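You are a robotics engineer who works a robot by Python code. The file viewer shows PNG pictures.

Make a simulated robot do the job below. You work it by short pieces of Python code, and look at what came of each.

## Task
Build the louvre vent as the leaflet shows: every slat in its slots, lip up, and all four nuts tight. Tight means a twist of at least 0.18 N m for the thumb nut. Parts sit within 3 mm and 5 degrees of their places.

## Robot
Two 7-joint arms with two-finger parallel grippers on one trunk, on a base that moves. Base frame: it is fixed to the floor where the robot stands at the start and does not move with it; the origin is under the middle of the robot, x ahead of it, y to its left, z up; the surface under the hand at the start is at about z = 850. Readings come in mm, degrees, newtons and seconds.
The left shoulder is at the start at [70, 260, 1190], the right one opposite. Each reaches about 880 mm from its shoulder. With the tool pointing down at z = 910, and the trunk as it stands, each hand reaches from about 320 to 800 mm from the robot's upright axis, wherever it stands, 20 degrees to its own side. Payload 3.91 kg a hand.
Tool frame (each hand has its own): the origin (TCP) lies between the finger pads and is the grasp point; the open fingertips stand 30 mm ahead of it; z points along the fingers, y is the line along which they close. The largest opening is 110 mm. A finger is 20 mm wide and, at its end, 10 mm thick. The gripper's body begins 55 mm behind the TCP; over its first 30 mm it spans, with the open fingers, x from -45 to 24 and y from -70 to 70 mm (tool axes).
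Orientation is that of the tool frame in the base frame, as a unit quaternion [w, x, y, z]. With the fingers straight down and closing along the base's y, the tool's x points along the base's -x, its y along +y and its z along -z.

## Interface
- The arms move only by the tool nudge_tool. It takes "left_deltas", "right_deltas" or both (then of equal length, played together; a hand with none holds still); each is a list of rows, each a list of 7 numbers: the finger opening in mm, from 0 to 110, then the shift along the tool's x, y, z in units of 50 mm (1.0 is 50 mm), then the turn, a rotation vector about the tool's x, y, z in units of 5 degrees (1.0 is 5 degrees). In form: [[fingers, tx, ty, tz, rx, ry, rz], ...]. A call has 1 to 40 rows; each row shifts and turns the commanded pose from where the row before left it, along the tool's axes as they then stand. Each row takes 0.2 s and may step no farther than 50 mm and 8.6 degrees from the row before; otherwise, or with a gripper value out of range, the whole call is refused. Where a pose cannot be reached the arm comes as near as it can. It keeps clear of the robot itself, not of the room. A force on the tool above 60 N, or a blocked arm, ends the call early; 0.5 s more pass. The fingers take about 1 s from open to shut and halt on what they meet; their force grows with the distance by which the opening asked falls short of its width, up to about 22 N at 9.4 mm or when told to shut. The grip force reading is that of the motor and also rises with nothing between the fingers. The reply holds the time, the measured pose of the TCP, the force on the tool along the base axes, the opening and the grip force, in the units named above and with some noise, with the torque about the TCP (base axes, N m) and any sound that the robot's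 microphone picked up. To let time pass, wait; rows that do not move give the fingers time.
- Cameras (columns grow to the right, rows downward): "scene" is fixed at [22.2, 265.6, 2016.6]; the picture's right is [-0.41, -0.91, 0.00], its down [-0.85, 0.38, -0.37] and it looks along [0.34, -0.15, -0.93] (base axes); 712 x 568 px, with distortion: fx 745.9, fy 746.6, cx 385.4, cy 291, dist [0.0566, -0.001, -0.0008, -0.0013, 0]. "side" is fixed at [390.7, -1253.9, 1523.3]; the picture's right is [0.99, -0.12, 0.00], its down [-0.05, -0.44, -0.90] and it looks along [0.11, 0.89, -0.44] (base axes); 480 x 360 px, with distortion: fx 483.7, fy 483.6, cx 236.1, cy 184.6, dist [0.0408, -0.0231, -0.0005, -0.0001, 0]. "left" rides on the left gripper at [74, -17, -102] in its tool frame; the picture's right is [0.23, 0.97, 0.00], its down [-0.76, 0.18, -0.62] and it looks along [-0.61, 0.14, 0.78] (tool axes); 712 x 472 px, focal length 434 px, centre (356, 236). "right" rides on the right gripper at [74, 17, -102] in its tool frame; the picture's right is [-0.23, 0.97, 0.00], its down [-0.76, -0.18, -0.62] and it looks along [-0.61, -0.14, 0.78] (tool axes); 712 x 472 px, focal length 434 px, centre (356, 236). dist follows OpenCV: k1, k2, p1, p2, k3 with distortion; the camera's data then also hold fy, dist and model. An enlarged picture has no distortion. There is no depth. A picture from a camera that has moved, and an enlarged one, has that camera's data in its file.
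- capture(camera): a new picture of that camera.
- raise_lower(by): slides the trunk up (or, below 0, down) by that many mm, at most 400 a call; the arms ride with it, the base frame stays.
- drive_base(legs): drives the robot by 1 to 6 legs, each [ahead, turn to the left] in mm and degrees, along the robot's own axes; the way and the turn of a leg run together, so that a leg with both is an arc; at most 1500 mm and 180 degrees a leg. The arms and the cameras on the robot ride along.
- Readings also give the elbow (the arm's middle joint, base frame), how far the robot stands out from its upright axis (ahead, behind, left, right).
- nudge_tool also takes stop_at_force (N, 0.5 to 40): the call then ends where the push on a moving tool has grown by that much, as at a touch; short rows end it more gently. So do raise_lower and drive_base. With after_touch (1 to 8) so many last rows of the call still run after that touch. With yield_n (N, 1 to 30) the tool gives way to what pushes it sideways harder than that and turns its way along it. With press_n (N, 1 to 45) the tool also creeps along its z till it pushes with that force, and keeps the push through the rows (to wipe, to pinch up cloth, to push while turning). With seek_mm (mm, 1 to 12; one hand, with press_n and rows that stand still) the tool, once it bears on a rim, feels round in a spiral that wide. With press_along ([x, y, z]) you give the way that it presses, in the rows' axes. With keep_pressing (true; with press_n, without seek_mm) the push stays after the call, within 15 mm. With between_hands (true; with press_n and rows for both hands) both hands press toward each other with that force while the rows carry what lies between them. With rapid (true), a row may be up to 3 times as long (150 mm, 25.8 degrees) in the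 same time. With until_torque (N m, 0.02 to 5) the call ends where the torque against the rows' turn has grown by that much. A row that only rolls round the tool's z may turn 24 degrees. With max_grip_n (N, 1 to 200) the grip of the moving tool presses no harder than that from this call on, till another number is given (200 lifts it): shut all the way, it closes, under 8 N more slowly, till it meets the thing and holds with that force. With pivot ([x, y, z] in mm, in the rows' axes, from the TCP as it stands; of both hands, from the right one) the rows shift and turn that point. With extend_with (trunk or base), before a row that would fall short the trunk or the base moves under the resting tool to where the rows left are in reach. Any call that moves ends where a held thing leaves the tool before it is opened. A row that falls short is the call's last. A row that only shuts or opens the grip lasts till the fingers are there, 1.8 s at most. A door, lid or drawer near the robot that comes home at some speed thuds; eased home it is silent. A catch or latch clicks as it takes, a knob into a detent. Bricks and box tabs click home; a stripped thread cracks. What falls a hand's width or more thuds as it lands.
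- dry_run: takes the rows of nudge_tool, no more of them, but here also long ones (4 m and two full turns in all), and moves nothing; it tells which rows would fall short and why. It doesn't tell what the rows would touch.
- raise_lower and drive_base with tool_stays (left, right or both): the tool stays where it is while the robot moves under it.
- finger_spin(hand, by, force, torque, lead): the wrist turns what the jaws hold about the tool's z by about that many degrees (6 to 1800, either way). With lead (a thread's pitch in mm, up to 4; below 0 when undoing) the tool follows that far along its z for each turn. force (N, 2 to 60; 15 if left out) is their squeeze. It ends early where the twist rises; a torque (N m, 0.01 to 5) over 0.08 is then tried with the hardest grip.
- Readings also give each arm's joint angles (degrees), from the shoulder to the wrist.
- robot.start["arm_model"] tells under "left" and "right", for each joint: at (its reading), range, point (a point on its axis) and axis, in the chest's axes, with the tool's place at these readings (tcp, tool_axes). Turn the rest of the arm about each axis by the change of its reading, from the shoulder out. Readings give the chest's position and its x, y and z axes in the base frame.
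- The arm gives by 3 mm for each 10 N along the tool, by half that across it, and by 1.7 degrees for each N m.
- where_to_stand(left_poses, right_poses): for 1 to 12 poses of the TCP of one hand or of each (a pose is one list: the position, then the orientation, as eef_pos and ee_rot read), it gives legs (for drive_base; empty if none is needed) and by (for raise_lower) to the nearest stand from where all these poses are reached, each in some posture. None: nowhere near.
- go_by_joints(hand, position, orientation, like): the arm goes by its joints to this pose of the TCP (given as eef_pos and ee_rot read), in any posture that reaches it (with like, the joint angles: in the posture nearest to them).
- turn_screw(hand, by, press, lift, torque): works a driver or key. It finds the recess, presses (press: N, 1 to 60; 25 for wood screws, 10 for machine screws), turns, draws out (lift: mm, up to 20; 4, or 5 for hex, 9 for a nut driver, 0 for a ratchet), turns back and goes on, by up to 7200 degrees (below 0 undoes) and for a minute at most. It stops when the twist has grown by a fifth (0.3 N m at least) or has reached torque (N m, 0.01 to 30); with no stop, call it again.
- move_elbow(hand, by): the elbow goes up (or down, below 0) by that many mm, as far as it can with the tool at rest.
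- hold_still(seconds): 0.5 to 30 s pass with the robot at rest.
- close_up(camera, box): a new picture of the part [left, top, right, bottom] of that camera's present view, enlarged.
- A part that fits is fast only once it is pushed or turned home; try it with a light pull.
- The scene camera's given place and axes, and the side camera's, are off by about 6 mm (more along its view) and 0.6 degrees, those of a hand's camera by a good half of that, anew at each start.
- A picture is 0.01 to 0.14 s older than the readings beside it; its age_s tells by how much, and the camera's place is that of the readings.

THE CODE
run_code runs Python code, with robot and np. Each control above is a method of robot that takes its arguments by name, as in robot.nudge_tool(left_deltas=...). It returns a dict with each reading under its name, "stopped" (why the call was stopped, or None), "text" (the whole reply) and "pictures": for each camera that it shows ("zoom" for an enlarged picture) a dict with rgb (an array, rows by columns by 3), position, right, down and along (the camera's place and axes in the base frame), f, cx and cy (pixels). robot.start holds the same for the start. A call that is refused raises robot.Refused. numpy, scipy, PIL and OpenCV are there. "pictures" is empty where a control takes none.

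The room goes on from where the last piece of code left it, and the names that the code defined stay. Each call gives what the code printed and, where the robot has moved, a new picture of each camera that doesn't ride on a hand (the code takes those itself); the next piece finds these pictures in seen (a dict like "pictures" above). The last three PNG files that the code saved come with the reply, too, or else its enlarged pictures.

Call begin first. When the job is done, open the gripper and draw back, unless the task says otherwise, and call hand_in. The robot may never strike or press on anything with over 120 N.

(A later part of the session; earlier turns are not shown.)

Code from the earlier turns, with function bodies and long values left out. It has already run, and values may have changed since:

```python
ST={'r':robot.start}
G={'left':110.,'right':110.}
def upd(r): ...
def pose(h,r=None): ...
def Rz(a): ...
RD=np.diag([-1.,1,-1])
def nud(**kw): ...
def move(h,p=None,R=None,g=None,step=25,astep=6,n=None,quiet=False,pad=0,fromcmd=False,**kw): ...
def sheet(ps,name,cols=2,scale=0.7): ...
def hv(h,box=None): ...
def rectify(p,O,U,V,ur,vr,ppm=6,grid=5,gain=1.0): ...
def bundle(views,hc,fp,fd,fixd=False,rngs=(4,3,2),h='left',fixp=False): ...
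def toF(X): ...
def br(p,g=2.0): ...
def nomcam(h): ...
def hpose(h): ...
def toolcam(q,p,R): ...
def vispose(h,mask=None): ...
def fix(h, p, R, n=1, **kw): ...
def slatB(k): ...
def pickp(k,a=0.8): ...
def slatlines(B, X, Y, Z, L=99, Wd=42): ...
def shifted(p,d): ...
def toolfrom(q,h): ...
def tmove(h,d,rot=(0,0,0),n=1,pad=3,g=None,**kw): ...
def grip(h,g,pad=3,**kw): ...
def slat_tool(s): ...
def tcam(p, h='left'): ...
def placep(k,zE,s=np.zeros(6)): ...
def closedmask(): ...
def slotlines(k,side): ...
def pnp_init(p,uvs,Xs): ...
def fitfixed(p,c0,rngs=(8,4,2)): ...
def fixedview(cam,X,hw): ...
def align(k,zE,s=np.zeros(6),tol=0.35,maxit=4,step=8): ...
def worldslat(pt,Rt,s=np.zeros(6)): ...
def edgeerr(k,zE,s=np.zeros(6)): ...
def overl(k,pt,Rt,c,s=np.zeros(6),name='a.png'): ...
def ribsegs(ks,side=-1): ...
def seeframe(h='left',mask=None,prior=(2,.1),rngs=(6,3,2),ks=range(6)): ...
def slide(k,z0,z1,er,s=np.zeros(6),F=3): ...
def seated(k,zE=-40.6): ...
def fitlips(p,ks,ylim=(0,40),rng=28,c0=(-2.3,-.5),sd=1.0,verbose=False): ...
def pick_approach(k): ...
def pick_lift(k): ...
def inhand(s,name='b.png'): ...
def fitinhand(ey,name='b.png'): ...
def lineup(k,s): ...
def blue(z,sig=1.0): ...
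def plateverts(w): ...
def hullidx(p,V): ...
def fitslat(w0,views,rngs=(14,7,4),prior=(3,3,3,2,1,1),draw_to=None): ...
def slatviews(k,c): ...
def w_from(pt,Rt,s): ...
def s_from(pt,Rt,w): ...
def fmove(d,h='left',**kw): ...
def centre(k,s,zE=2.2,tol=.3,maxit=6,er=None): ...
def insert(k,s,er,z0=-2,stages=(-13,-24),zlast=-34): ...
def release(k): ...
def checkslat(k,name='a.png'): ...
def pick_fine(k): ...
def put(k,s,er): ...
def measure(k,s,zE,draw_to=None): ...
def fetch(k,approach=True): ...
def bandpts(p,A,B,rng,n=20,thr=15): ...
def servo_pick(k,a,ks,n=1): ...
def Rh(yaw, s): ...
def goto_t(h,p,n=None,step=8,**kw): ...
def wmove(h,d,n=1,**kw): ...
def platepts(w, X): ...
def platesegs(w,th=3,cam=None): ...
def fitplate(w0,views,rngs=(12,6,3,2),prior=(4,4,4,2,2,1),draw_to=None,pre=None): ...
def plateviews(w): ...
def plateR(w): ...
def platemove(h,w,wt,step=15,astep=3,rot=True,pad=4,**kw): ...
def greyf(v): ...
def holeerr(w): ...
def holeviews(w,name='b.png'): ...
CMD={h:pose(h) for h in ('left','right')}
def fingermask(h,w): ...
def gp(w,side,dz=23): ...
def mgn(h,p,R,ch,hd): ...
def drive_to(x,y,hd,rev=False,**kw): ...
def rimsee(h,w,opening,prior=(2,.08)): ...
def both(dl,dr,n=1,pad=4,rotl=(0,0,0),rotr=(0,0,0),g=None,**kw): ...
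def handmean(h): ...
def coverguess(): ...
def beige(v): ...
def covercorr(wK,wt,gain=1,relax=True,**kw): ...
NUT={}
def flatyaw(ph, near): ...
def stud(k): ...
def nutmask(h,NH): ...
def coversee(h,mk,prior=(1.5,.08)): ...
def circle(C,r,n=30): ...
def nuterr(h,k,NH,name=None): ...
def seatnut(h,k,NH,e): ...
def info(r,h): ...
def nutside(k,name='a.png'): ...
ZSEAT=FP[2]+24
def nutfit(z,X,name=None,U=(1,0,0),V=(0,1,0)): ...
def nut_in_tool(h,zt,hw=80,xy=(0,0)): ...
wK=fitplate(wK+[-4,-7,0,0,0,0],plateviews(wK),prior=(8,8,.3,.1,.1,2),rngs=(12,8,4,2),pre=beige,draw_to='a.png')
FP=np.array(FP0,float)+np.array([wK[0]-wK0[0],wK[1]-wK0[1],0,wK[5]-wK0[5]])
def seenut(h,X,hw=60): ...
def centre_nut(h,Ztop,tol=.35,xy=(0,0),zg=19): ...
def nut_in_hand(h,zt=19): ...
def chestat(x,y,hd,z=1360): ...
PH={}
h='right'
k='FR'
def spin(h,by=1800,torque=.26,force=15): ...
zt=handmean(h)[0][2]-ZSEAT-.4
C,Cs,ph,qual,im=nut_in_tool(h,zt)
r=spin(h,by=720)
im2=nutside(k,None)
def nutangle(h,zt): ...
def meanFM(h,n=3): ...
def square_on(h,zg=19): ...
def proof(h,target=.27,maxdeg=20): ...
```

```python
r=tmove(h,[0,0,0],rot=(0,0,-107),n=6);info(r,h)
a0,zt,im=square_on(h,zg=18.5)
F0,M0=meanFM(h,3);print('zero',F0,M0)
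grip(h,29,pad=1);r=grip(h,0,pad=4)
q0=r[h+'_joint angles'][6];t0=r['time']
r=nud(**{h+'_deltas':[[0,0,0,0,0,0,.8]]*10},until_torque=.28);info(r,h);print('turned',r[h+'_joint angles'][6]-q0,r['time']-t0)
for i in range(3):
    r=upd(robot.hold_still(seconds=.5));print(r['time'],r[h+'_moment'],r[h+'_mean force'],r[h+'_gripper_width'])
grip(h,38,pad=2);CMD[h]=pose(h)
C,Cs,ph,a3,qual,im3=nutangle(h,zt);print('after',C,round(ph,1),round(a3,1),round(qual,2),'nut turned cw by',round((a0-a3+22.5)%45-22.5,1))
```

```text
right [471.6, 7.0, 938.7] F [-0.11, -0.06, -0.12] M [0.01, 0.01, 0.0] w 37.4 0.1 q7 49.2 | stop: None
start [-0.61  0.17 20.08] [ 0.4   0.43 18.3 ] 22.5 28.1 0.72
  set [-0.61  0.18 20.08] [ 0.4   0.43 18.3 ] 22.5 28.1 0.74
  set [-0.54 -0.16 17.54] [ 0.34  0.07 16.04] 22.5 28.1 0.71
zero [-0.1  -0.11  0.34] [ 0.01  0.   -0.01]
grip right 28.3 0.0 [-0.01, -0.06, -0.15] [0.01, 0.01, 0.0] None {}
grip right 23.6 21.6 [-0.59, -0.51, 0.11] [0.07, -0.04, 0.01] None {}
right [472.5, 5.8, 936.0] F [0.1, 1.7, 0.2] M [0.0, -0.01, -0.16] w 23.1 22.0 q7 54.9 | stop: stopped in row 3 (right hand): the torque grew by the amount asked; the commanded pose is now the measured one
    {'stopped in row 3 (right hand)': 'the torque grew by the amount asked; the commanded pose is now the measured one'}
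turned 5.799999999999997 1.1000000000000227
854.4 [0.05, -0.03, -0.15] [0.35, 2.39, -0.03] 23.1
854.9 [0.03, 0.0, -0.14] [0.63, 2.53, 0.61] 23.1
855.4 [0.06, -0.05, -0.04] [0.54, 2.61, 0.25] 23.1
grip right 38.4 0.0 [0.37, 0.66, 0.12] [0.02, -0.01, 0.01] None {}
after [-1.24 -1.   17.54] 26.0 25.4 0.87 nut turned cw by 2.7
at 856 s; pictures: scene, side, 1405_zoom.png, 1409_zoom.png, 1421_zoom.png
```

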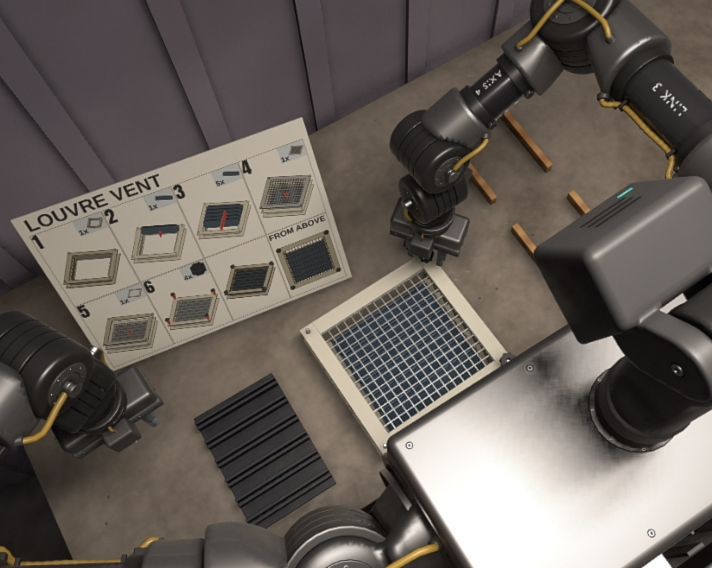

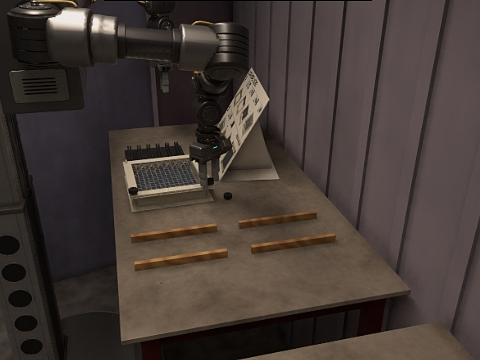

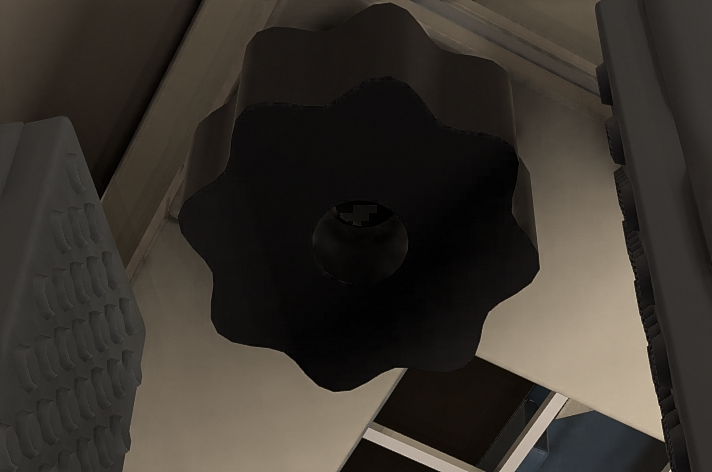

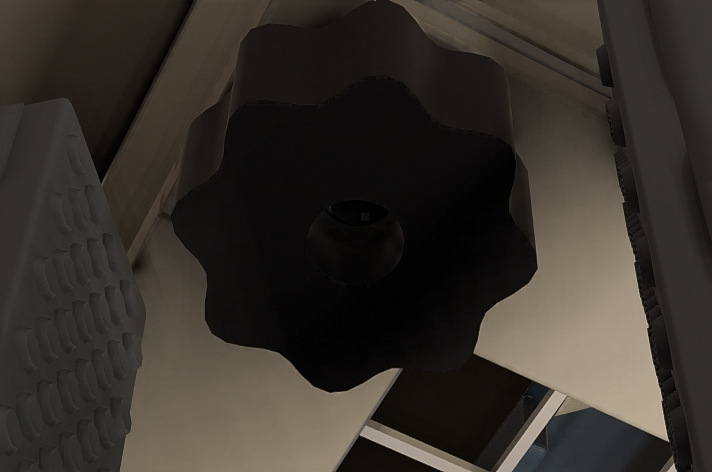

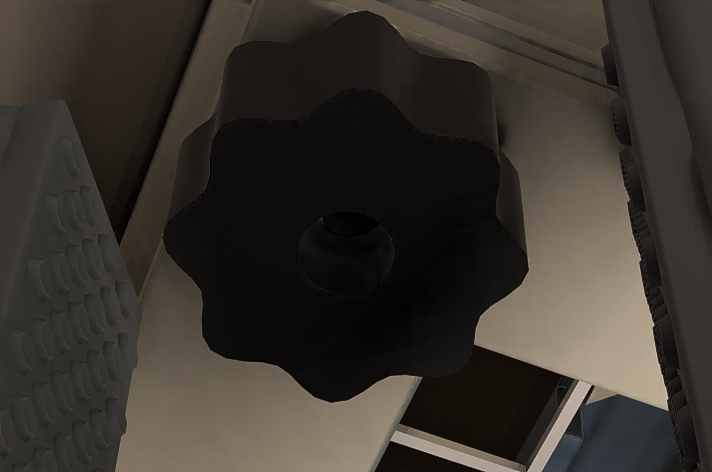

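```python
a0,zt,im=square_on(h,zg=19.5)
r=spin(h,by=90,torque=.3)
zt=handmean(h)[0][2]-ZSEAT
C,Cs,ph,a3,qual,im3=nutangle(h,zt);print('after',C,round(ph,1),round(a3,1),round(qual,2),'nut turned cw by',round((a0-a3+22.5)%45-22.5,1))
sheet([im,im3],'a.png',2,.7)
```

```text
start [-1.46 -1.07 17.87] [-0.71 -0.87 16.59] 25.9 25.3 0.92
  set [-1.3  -0.58 17.61] [-0.61 -0.39 16.43] 22.5 25.3 0.86
  set [-1.58 -0.25 20.1 ] [-0.56  0.01 18.34] 22.6 25.4 0.88
right [472.7, 4.7, 938.8] F [0.21, -0.09, 0.46] M [-0.01, -0.03, -0.03] w 37.3 0.0 q7 133.6 | stop: None
    {'fingers rolled': 90.0, 'strokes': 3}
after [-1.05  0.67 19.72] 19.1 23.1 0.83 nut turned cw by 2.3
at 873 s; pictures: scene, side, a.png
```

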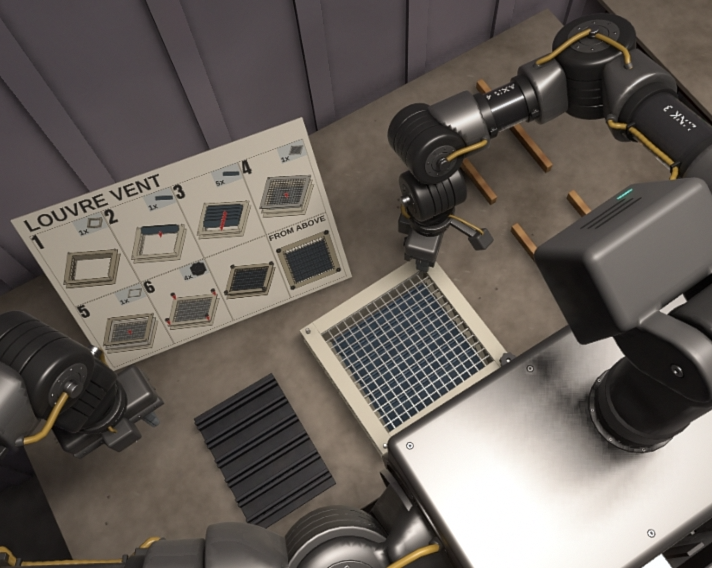

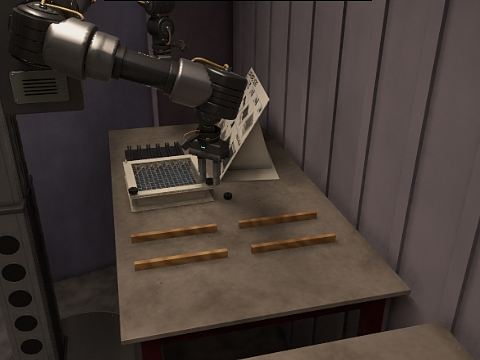

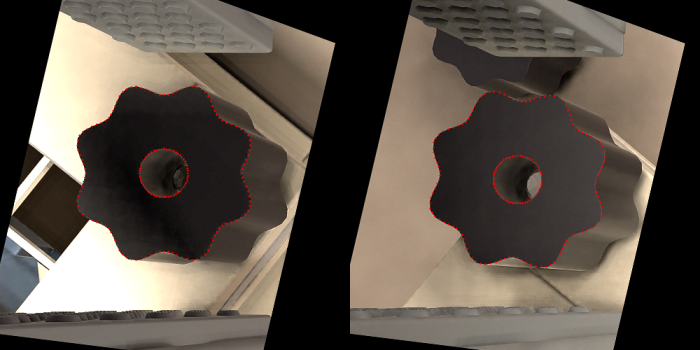

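```python
r=tmove('right',[0,0,-40],n=3,pad=1)
p,R=pose('right')
r=move('right',[p[0],p[1],1040],R,quiet=True)
r=move('right',[400,-200,1090],Rz(150)@RD,g=38)
r=move('left',[330,400,1090],Rz(190)@RD,g=42)
r=upd(robot.drive_base(legs=[[0,-22.0]]));print(r['stopped'],r['robot x, y, heading'])
for hh in CMD: CMD[hh]=pose(hh)
print(r['text'])
w=fitplate(wK,plateviews(wK),pre=beige,draw_to='a.png')
```

```text
right [ 399.5 -202.4 1086.4] rv [  0.16  -0.31 149.62] F [-0.6, -0.4, 0.0] M [0.01, -0.01, 0.04] w 37.3 0.1 q [ 124.   33. -146.  144.  -46.   -8.   41.]
{"right joints allow a turn about the tool's z of": [0.0, 0.0]}
   err [-0.5 -2.4 -3.6] [ 0.25  0.05 -0.38]
left [ 331.5  402.3 1092.4] rv [  -0.17   -0.34 -169.79] F [0.2, -0.2, -0.3] M [-0.01, -0.01, 0.04] w 41.9 0.2 q [ 109.   53. -117.  142.  -74.   -2.   -2.]
{"left joints allow a turn about the tool's z of": [170.0, -170.0]}
   err [1.5 2.3 2.4] [-0.24  0.09  0.21]
None [21.3, 36.7, -14.9]
time: 882.2
left_eef_pos: [447.8, 258.5, 1092.3]
left_ee_rot: [0.003, 0.994, -0.108, 0.002]
left_contact_force: [-0.8, 0.5, -0.2]
left_moment: [0.01, 0.01, 0.0]
left_gripper_width: 41.9
left_finger_force: 0.0
left_joint angles: [109.0, 53.4, -116.5, 141.9, -74.1, -1.9, -1.7]
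left_elbow: [462.1, 481.5, 1423.3]
right_eef_pos: [280.8, -327.6, 1089.1]
right_ee_rot: [-0.001, 0.896, -0.445, 0.0]
right_contact_force: [-0.2, 0.5, -0.2]
right_moment: [-0.03, -0.02, 0.01]
right_gripper_width: 37.3
right_finger_force: 0.1
right_joint angles: [124.0, 33.3, -145.8, 143.9, -46.5, -8.1, 41.2]
right_elbow: [248.7, -494.8, 1518.5]
trunk travel left (down, up): [-866.0, 74.0]
robot x, y, heading: [21.3, 36.7, -14.9]
stands out: [453.0, 284.0, 624.0, 531.0]
chest position: [22.1, 35.6, 1356.0]
chest axes: [[0.9662, -0.2578, 0.0], [0.2578, 0.9662, -0.0012], [0.0003, 0.0011, 1.0]]
plate [346.84 100.54 901.     0.03   0.01   9.64] [196, 270] 0.12
at 882 s; pictures: scene, side, a.png
```

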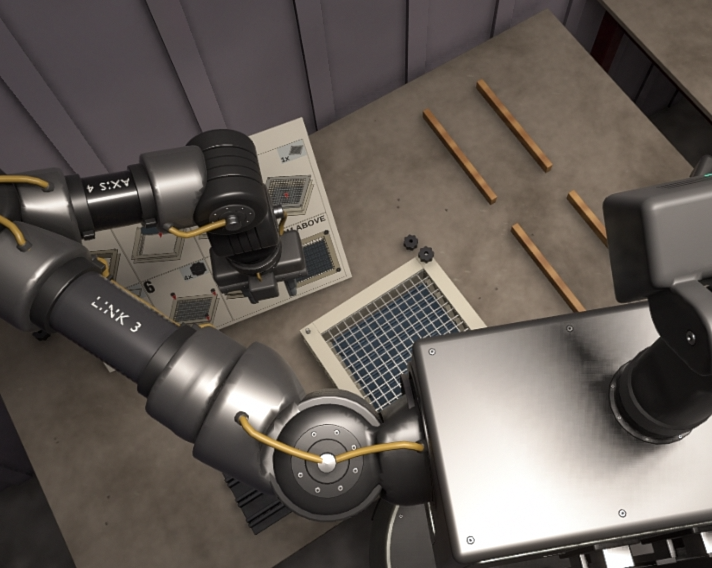

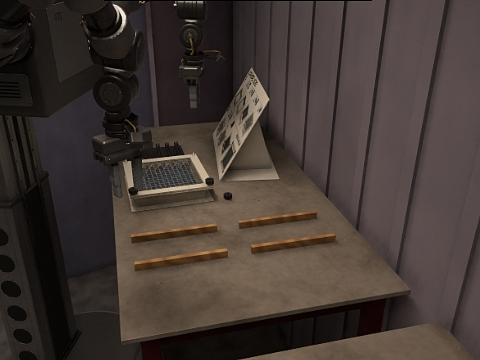

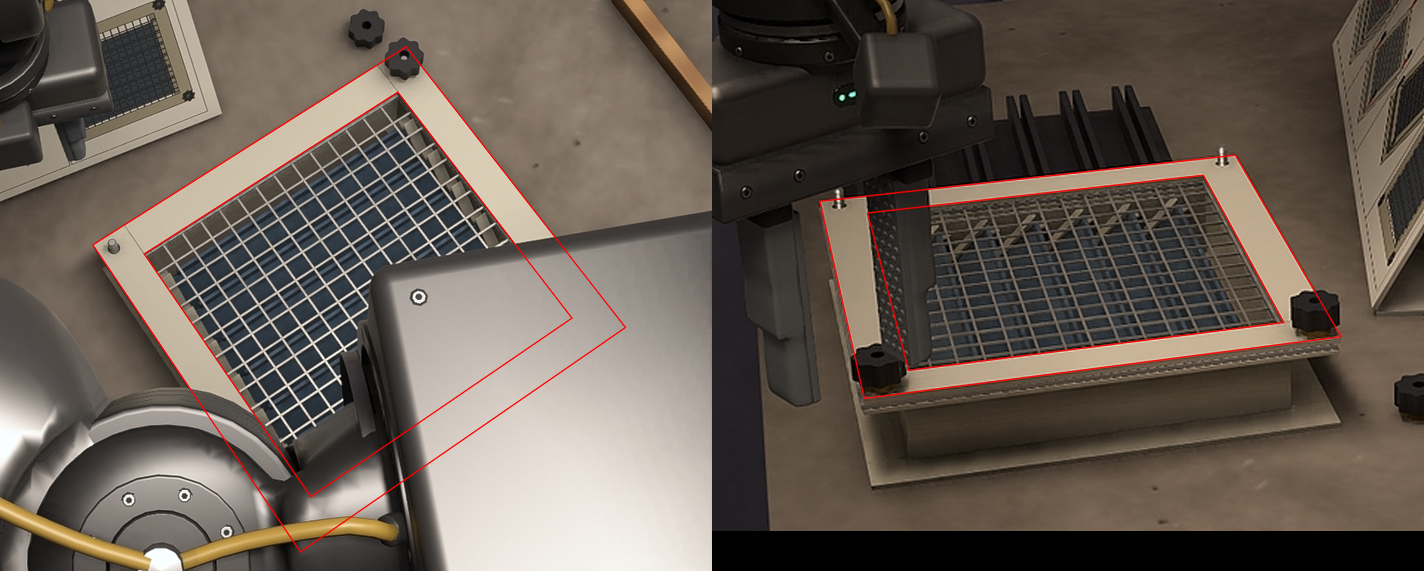

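```python
r=move('right',[330,-380,1090],quiet=True)
h='left';NUT[1]=np.array([525.3,8,867.3]);yaw=flatyaw(PH[1],-170);print(yaw)
r=move(h,[480,40,1080],Rz(yaw)@RD,quiet=True)
r=move(h,[NUT[1][0],NUT[1][1],1020],Rz(yaw)@RD,quiet=True)
r=move(h,[NUT[1][0],NUT[1][1],932],Rz(yaw)@RD,pad=2)
C,Cs,ph,qual,im,pt,R=seenut(h,NUT[1])
sheet([hv(h)['rgb'],im],'b.png',2,1)
```

```text
-170.10493119571316
left [526.    6.9 931.5] rv [   0.51   -0.17 -170.02] F [-0.4, -0.4, 0.5] M [0.05, 0.01, -0.01] w 41.9 0.1 q [  87.    9. -121.   92.  -58.   -4.   17.]
{'left_mean force': [0.44, -0.12, -0.12], 'right_mean force': [0.05, 0.01, 0.19], "left joints allow a turn about the tool's z of": [200.0, -160.0]}
   err [ 0.7 -1.1 -0.5] [-0.08 -0.35  0.09]
nut [525.47   8.78 867.3 ] scaled [525.15   8.65 866.54] ph 32.3 sc 0.995 q 0.87
at 889 s; pictures: scene, side, b.png
```

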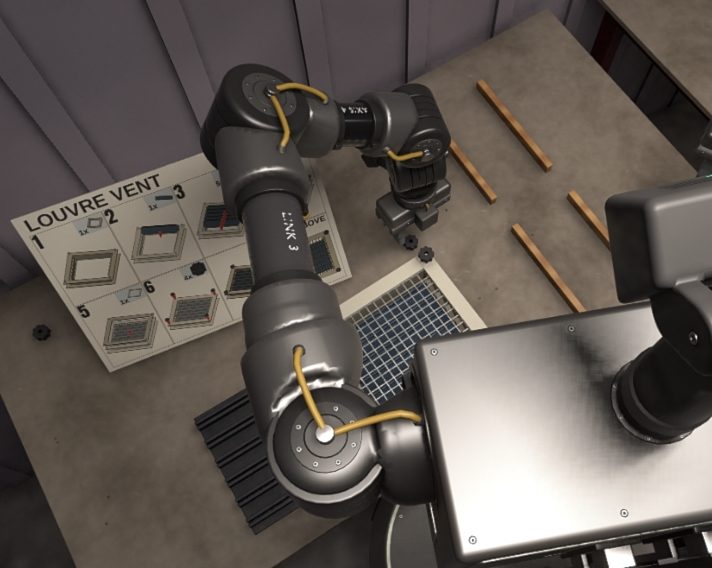

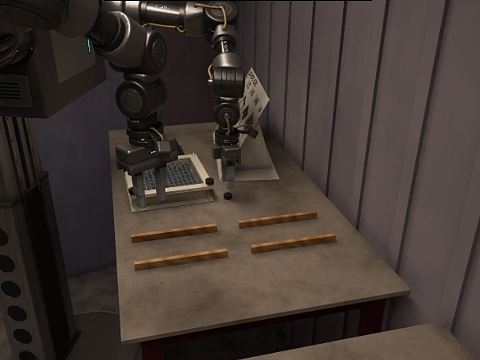

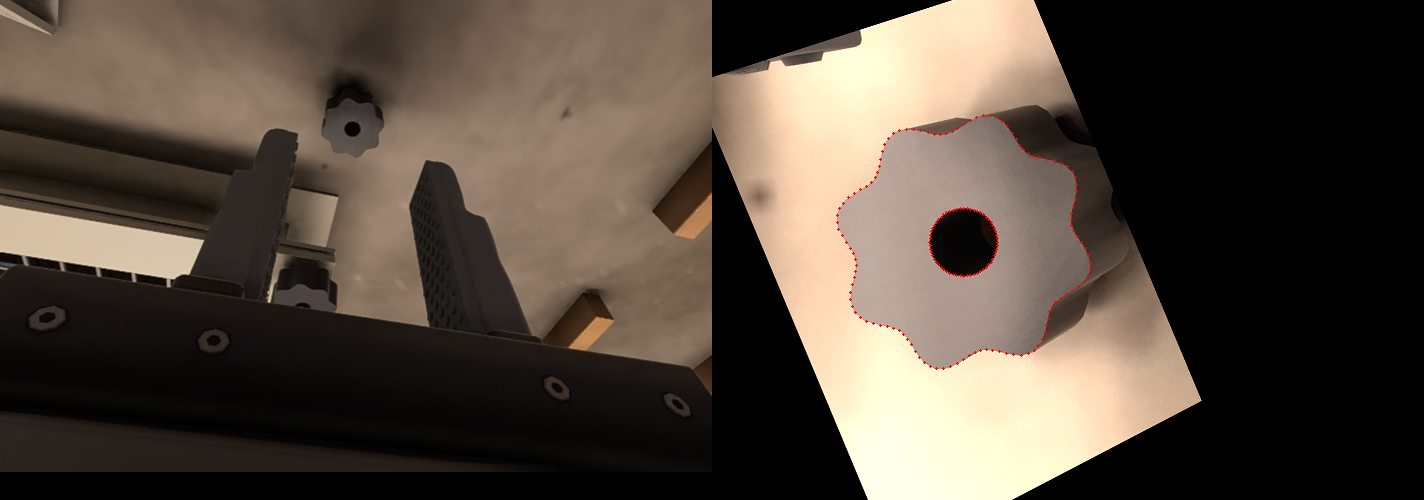

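```python
C,ph,im=centre_nut(h,867.0,tol=.45)
print(handmean(h)[0]);info(ST['r'],h)
assert abs(ph-22.5)<5 and abs(C[0])<.9 and abs(C[1])<1.2
grip(h,29,pad=1);r=grip(h,0,pad=4)
r=tmove(h,[0,0,-15],n=3);info(r,h)
NH,im2=nut_in_hand(h)
sheet([hv(h)['rgb'],im2],'c.png',2,1)
```

```text
nut in tool [-0.5  -1.84 64.4 ] [-0.6  -1.82 64.61] 22.5 0.83
nut in tool [ 2.16  1.02 18.45] [ 1.1   1.3  20.23] 22.5 0.81
nut in tool [-0.39 -0.29 20.39] [-1.03 -0.15 21.43] 22.5 0.83
nut in tool [-0.68  0.26 17.65] [-1.64  0.49 19.18] 22.5 0.86
nut in tool [-0.4   0.49 19.72] [-1.17  0.67 20.98] 22.5 0.83
[525.19   8.3  886.72]
left [525.2, 7.5, 886.3] F [-0.07, 0.04, 0.08] M [0.01, -0.02, -0.02] w 41.9 0.1 q7 13.4 | stop: None
grip left 28.7 0.0 [-0.14, -0.01, -0.11] [-0.01, -0.01, 0.04] None {}
grip left 23.5 22.2 [0.07, 0.15, 0.08] [0.0, -0.03, 0.01] None {}
left [525.6, 6.1, 901.6] F [-0.08, -0.1, -0.1] M [0.0, 0.0, 0.01] w 23.5 22.1 q7 14.3 | stop: None
nut in hand [-1.45 -0.03 20.76] [-1.42 -0.04 20.7 ] 23.7 0.77
at 898 s; pictures: scene, side, c.png
```

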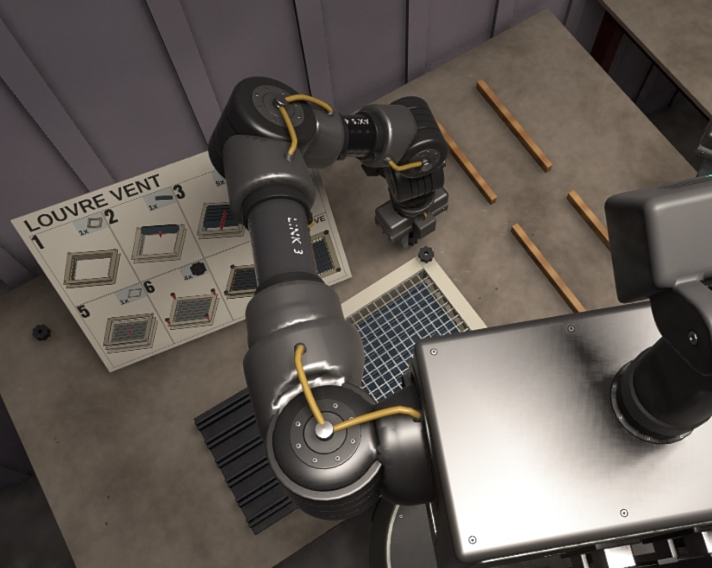

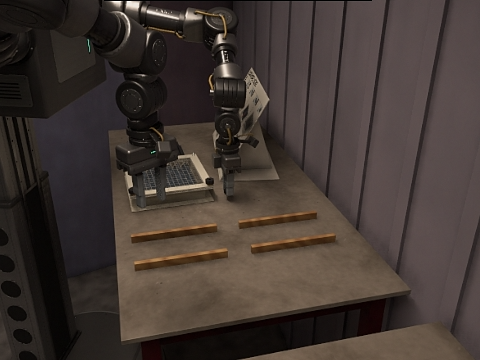

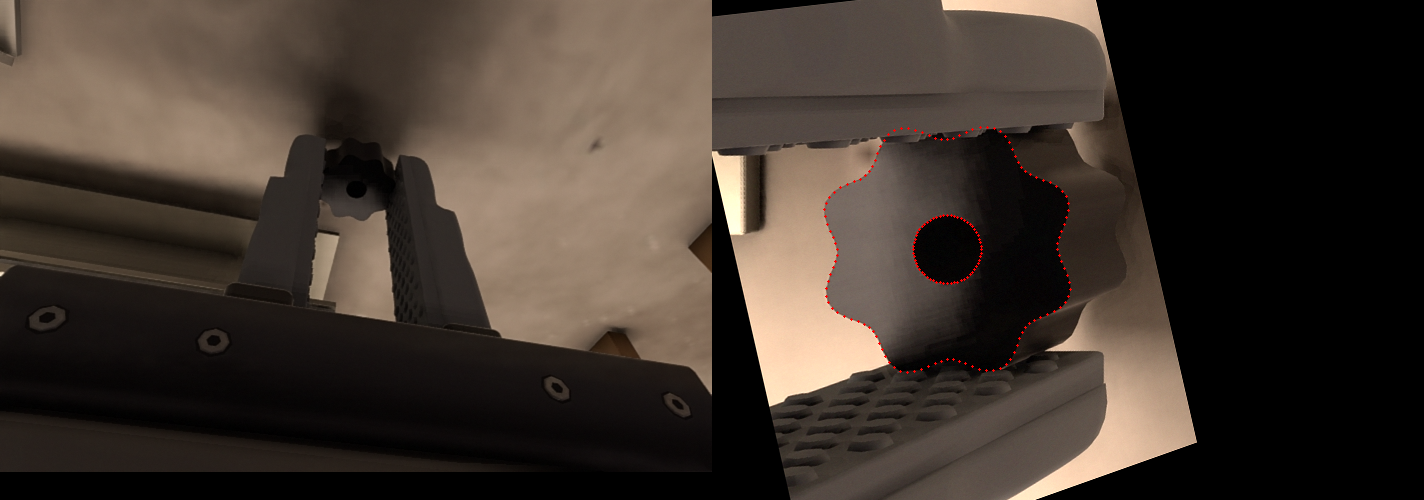

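```python
pt,R=handmean(h);X=pt+R@[0,0,24]
zd=fixedview('side',X,14)
im=rectify(zd,pt+R@[0,-22,0],R[:,0],-R[:,2],(-22,22),(-45,-5),ppm=14,gain=2.5)
im0=rectify(zd,pt,R[:,0],-R[:,2],(-22,22),(-45,-5),ppm=14,gain=2.5)
print(R.round(2))
im1=rectify(zd,pt+R@[0,22,0],R[:,0],-R[:,2],(-22,22),(-45,-5),ppm=14,gain=2.5)
sheet([im0,im1],'a.png',2,1)
```

```text
[[ 0.99  0.16  0.01]
 [ 0.16 -0.99  0.  ]
 [ 0.01  0.   -1.  ]]
at 898 s; pictures: a.png
```

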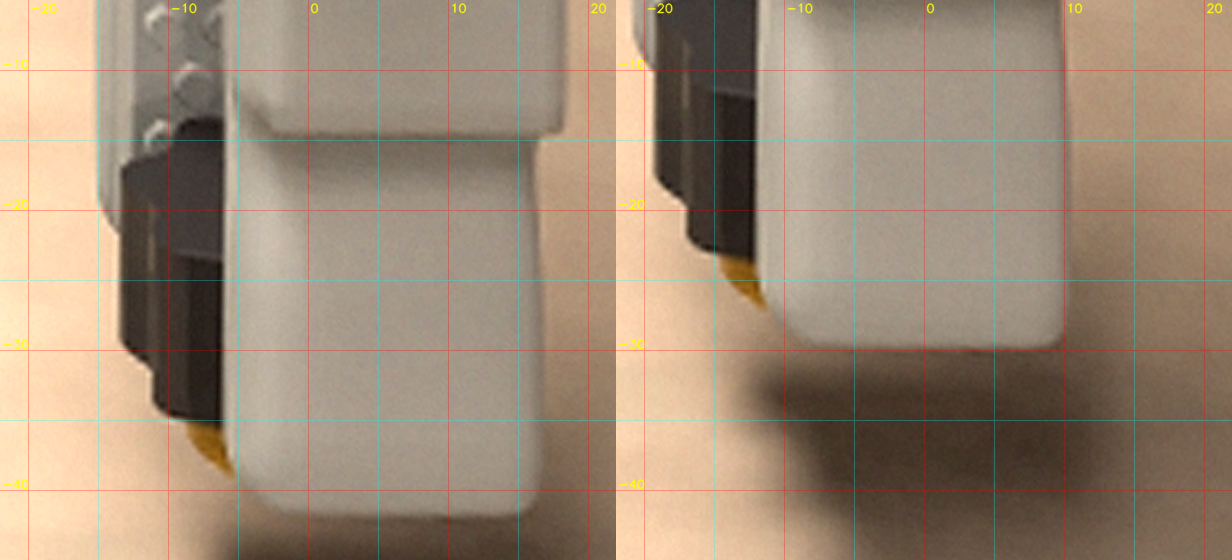

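```python
NH=nut_in_tool(h,19.4)[0];print(NH)
k='FL'
r=move(h,[520,10,1000],quiet=True)
R1=Rz(-90)@RD
r=move(h,[440,100,1000],Rz(-130)@RD,quiet=True)
r=move(h,[stud(k)[0],stud(k)[1],1000],R1,quiet=True)
r=move(h,stud(k)+[0,0,14]-R1@(NH+[0,0,17]),R1,pad=3)
e=nuterr(h,k,NH,'a.png')
```

```text
[-0.62 -0.22 19.4 ]
left [436.7 231.6 963.6] rv [  0.13  -0.38 -90.32] F [0.2, -0.6, -0.3] M [0.05, 0.04, 0.01] w 23.5 21.4 q [  87.   46. -121.  130.  -64.  -23.   95.]
{'left_mean force': [0.19, -0.23, -0.57], 'right_mean force': [-0.03, -0.27, 0.45], "left joints allow a turn about the tool's z of": [260.0, -70.0]}
   err [ 1.22 -0.31  1.27] [-0.16 -0.32 -0.32]
nut bottom - stud top [ 1.08  0.8  15.39] tilt [ 0.32 -0.25] fit [-0.13 -0.27 -0.99] [ 0  0  0  0 24  0 55 55]
at 904 s; pictures: scene, side, a.png
```

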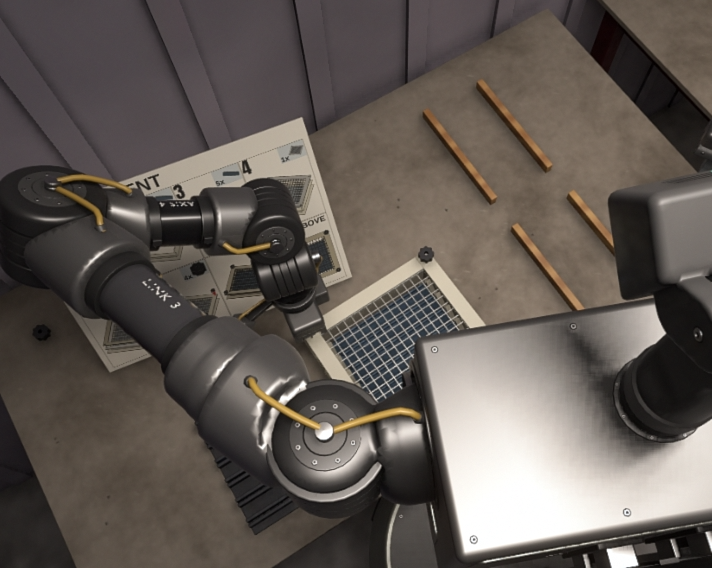

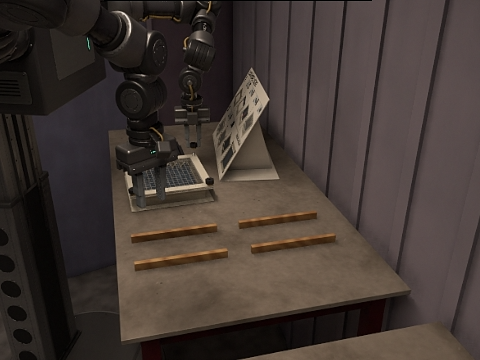

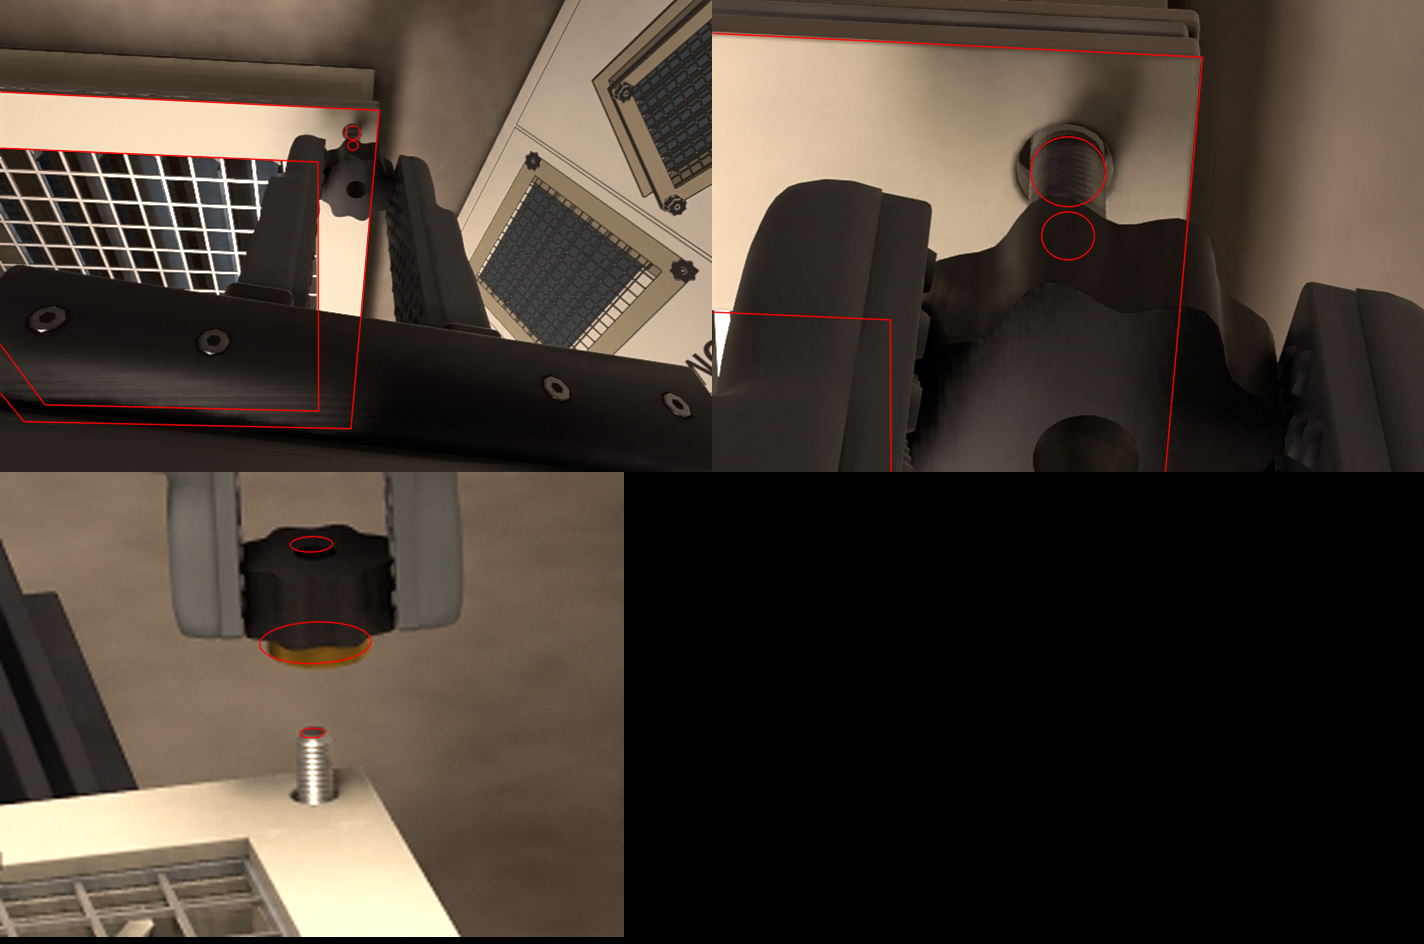

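```python
NH1=NH+hpose(h)[1].T@np.array([.35,-.45,-.8]);print(NH1)
e=nuterr(h,k,NH1)
e=seatnut(h,k,NH1,e);info(ST['r'],h)
```

```text
[-1.07  0.12 20.2 ]
nut bottom - stud top [ 1.44  0.35 14.58] tilt [ 0.32 -0.25] fit [-0.12 -0.27 -0.98] [ 0  0  0  0 23  0 55 55]
nut bottom - stud top [ 2.3  -1.38  3.75] tilt [ 0.16 -0.36] fit [ 0.35 -0.83 -0.75] [ 0  0  0  0 22  0 52 51]
nut bottom - stud top [-0.37 -0.08  3.42] tilt [ 0.22 -0.28] fit [ 0.29 -0.8  -0.61] [ 0  0  0  0 24  0 51 50]
[1.3, -0.1, -0.2] [-0.02, 0.0, -0.04] False
nut bottom - stud top [ 0.01 -0.13 -5.24] tilt [ 0.27 -0.23] fit [ 0.83 -0.49 -1.09] [ 0  0  0  0 22  0 40 47]
left [434.3, 231.3, 943.2] F [1.3, -0.1, -0.2] M [-0.02, 0.0, -0.04] w 23.5 22.1 q7 92.7 | stop: None
at 908 s; pictures: scene, side, a.png
```

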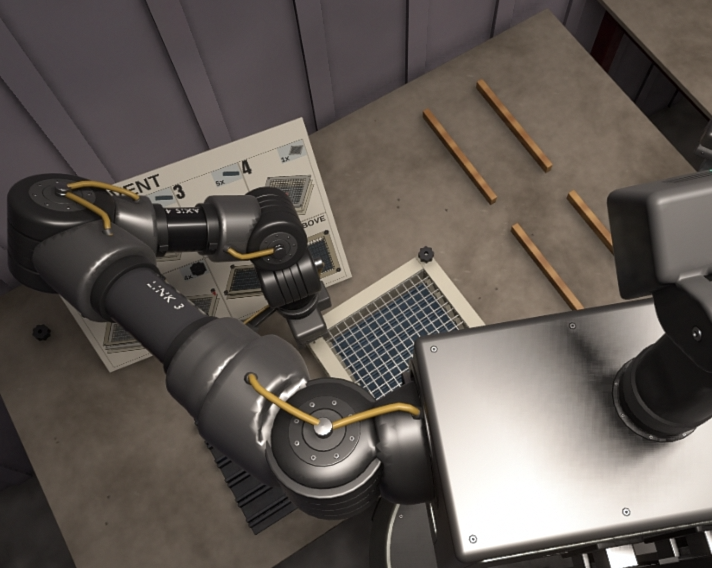

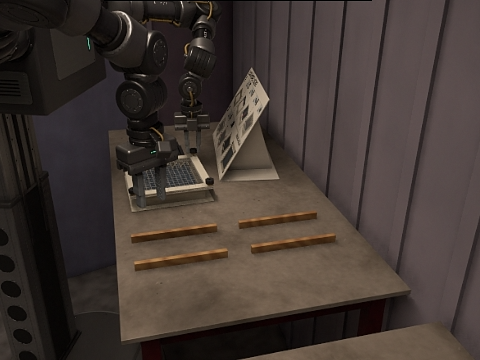

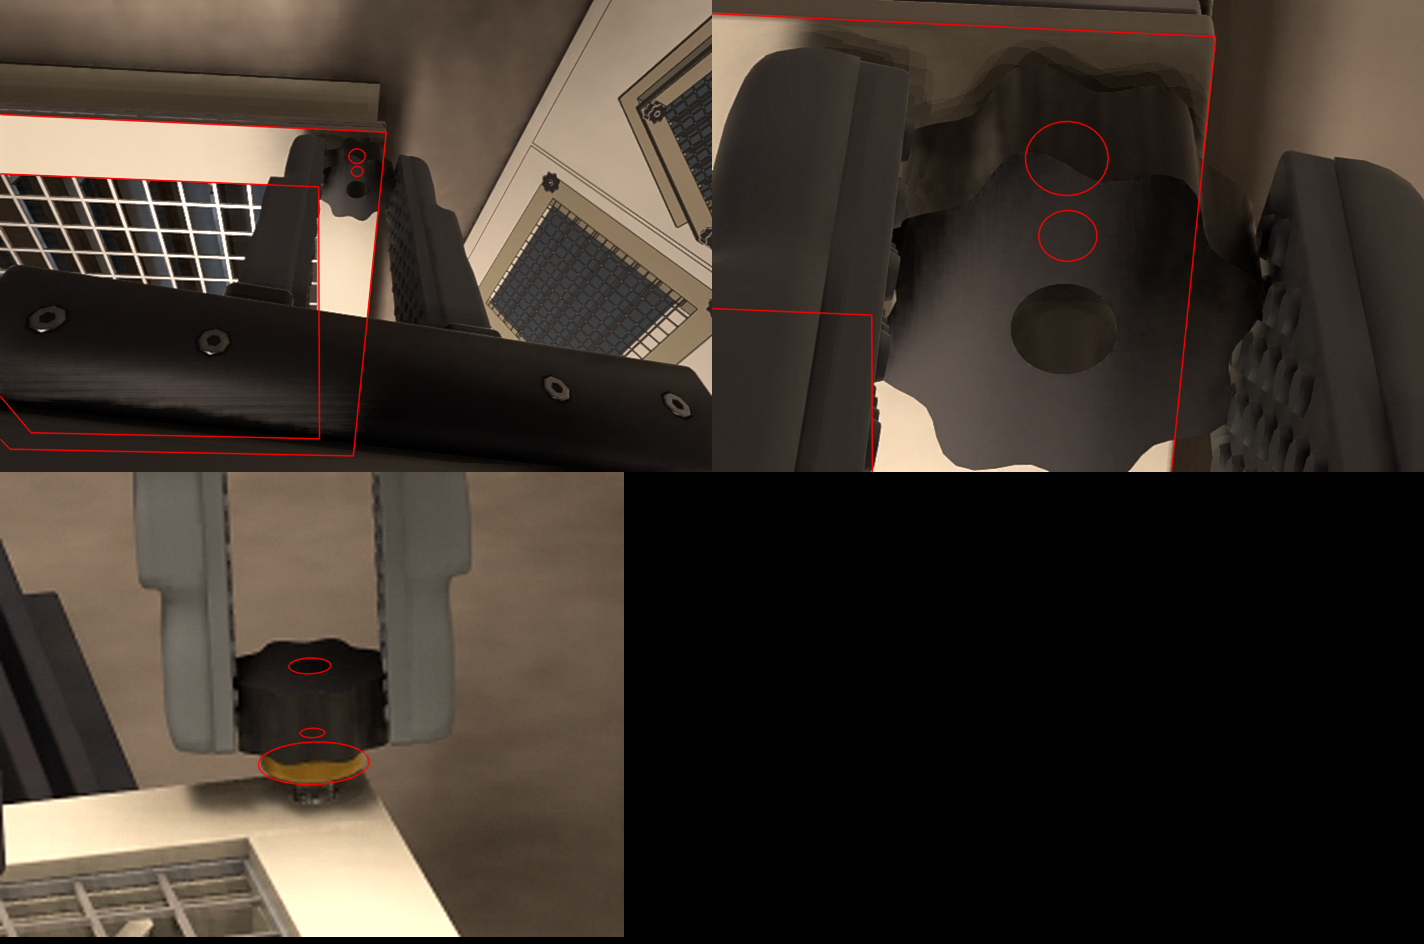

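```python
r=wmove(h,[0,0,-3],n=6,stop_at_force=2.5,pad=0);print(r['stopped'] is not None)
r=upd(robot.hold_still(seconds=1));info(r,h)
e=nuterr(h,k,NH1)
print(nut_in_tool(h,20)[:4])
```

```text
STOPPED stopped in row 3 (left hand): the force on the tool changed by as much as was asked; the commanded pose now lies on the row's line, as far along as the tool got
True
left [435.0, 230.1, 942.0] F [1.69, 1.29, 0.87] M [0.02, -0.05, -0.01] w 23.5 22.5 q7 92.5 | stop: None
nut bottom - stud top [ 0.17  0.22 -6.37] tilt [ 0.4  -0.15] fit [ 0.39 -1.22 -1.29] [ 0  0  0  0 22  0 40 47]
(array([-1.  , -0.13, 20.  ]), array([-1.69,  0.03, 21.11]), np.float64(24.03413289020074), 0.8777777777777778)
at 910 s; pictures: scene, side, 1518_zoom.png
```

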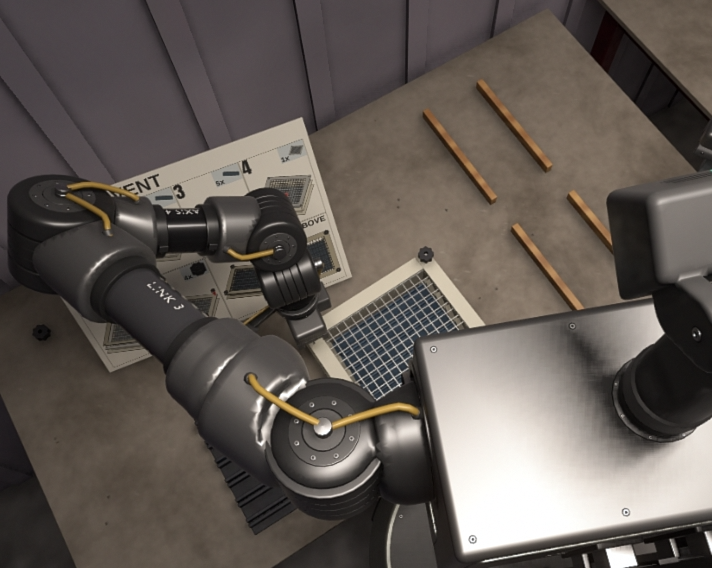

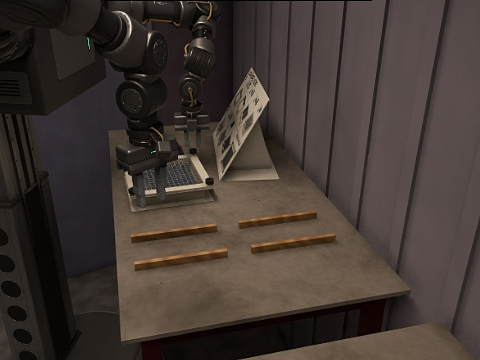

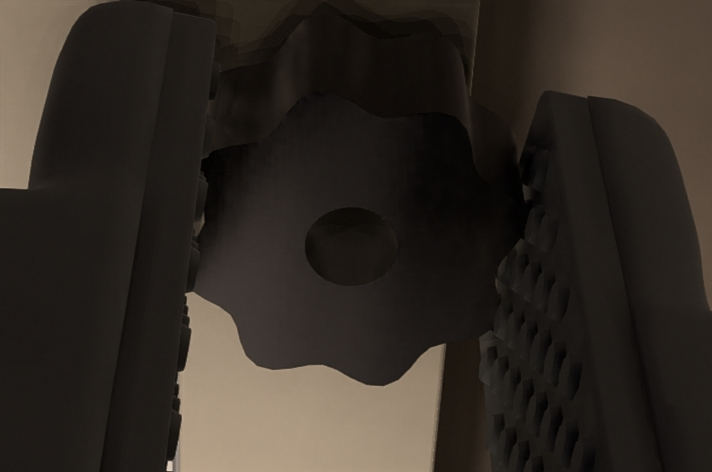

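```python
r=nud(**{h+'_deltas':[[0,0,0,0,0,0,0]]*5},press_n=3);info(r,h)
for i in range(2):
    r=nud(**{h+'_deltas':[[0,0,0,(8.4/360)/50,0,0,1.68]]*12+[[0,0,0,0,0,0,0]]*3},until_torque=.15,pivot=[-.8,0,20]);info(r,h)
    if r['stopped'] or np.hypot(*r[h+'_mean force'][:2])>5: break
CMD[h]=pose(h)
nutside(k)
```

```text
left [435.0, 230.1, 942.0] F [1.43, 2.93, 2.4] M [0.05, 0.01, 0.04] w 23.5 21.8 q7 92.5 | stop: None
left [436.1, 231.2, 941.2] F [2.76, 2.37, 0.85] M [0.05, -0.02, -0.01] w 23.5 22.4 q7 -7.9 | stop: None
left [433.3, 230.2, 941.3] F [0.81, 2.34, 1.41] M [0.04, 0.01, 0.02] w 23.5 21.7 q7 -107.6 | stop: None
at 918 s; pictures: scene, side, a.png
```

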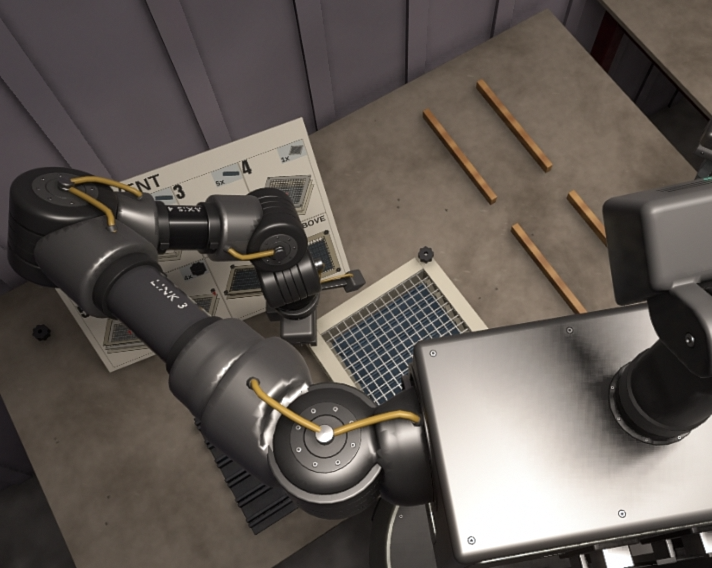

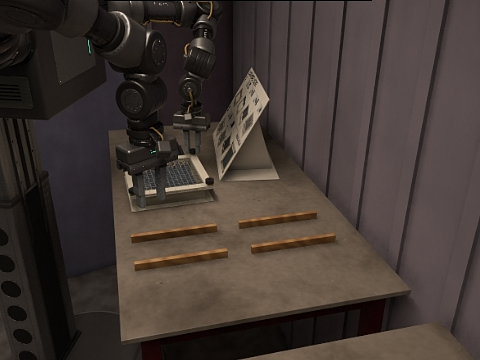

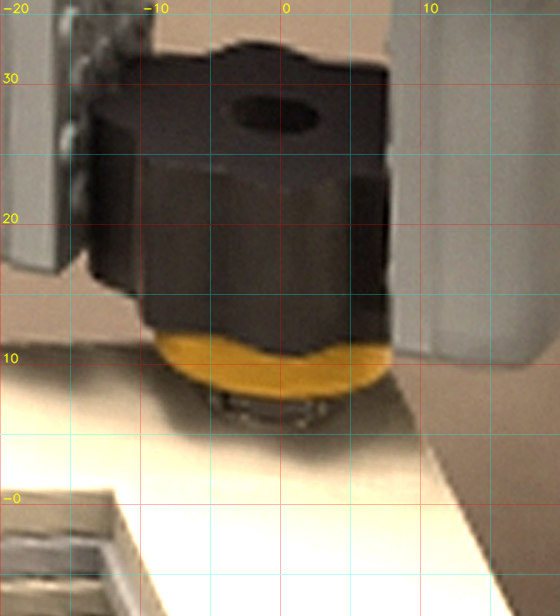

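```python
grip(h,35,pad=2)
def recentre(h,Ztop,zg=18.5,tol=.45):
    for i in range(6):
        zt=handmean(h)[0][2]-Ztop
        C,Cs,ph,qual,im=nut_in_tool(h,zt);print('nut in tool',C,Cs,round(ph,1),round(qual,2))
        assert qual>.55 and np.abs(C-Cs).max()<3.5 and np.hypot(*C[:2])<4
        if np.abs(C[:2]).max()<tol and abs(zt-zg)<1.3: break
        tmove(h,(C-[0,0,zg])*.8)
    return C
C=recentre(h,FP[2]+27.8)
assert np.abs(C[:2]).max()<1
r=spin(h)
nutside(k)
```

```text
grip left 35.5 0.2 [0.3, 0.58, 0.03] [0.01, 0.01, 0.01] None {}
nut in tool [-2.23  0.02 20.  ] [-2.52  0.09 20.48] 24.4 0.85
nut in tool [ 0.55 -0.94 17.85] [-0.36 -0.73 19.34] 24.4 0.86
nut in tool [ 0.08  0.35 18.53] [-0.33  0.45 19.2 ] 24.4 0.86
left [434.8, 231.0, 937.8] F [-0.18, 0.2, -0.57] M [0.01, -0.01, 0.02] w 37.3 0.1 q7 -150.9 | stop: None
    {'fingers rolled': 1120.0, 'strokes': 7}
at 987 s; pictures: scene, side, a.png
```

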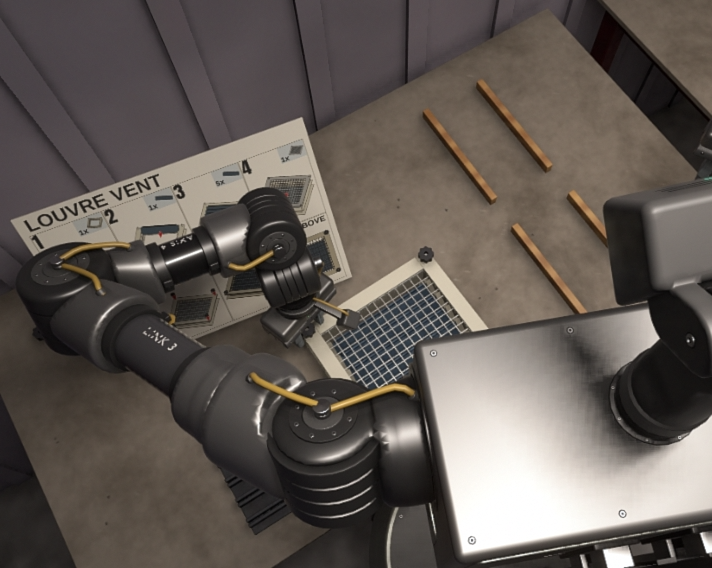

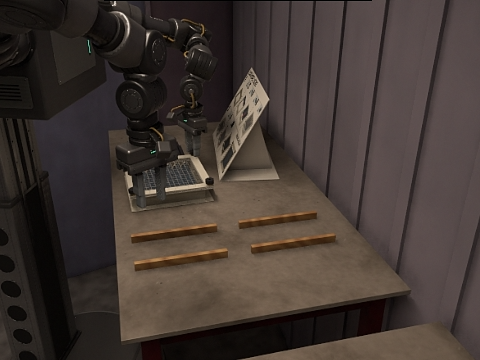

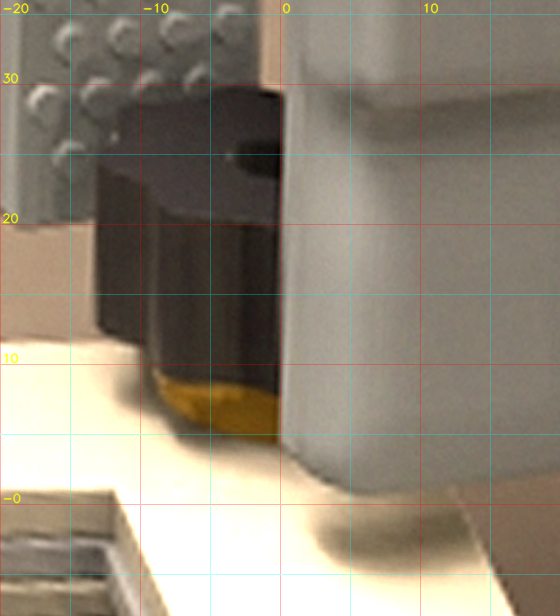

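```python
C=recentre(h,FP[2]+24.7,zg=19,tol=.8)
r=spin(h,by=720)
print(r[h+'_elbow'])
nutside(k)
```

```text
nut in tool [-0.46 -0.13 18.43] [-1.05  0.01 19.38] 27.5 0.76
left [434.7, 231.6, 937.0] F [-0.09, -0.02, 0.24] M [-0.01, -0.01, 0.01] w 37.2 0.1 q7 -28.2 | stop: the twist at the wrist rose to the torque asked for
    {'fingers rolled': 131.0, 'strokes': 4}
[456.2, 464.2, 1226.5]
at 1018 s; pictures: scene, side, a.png
```

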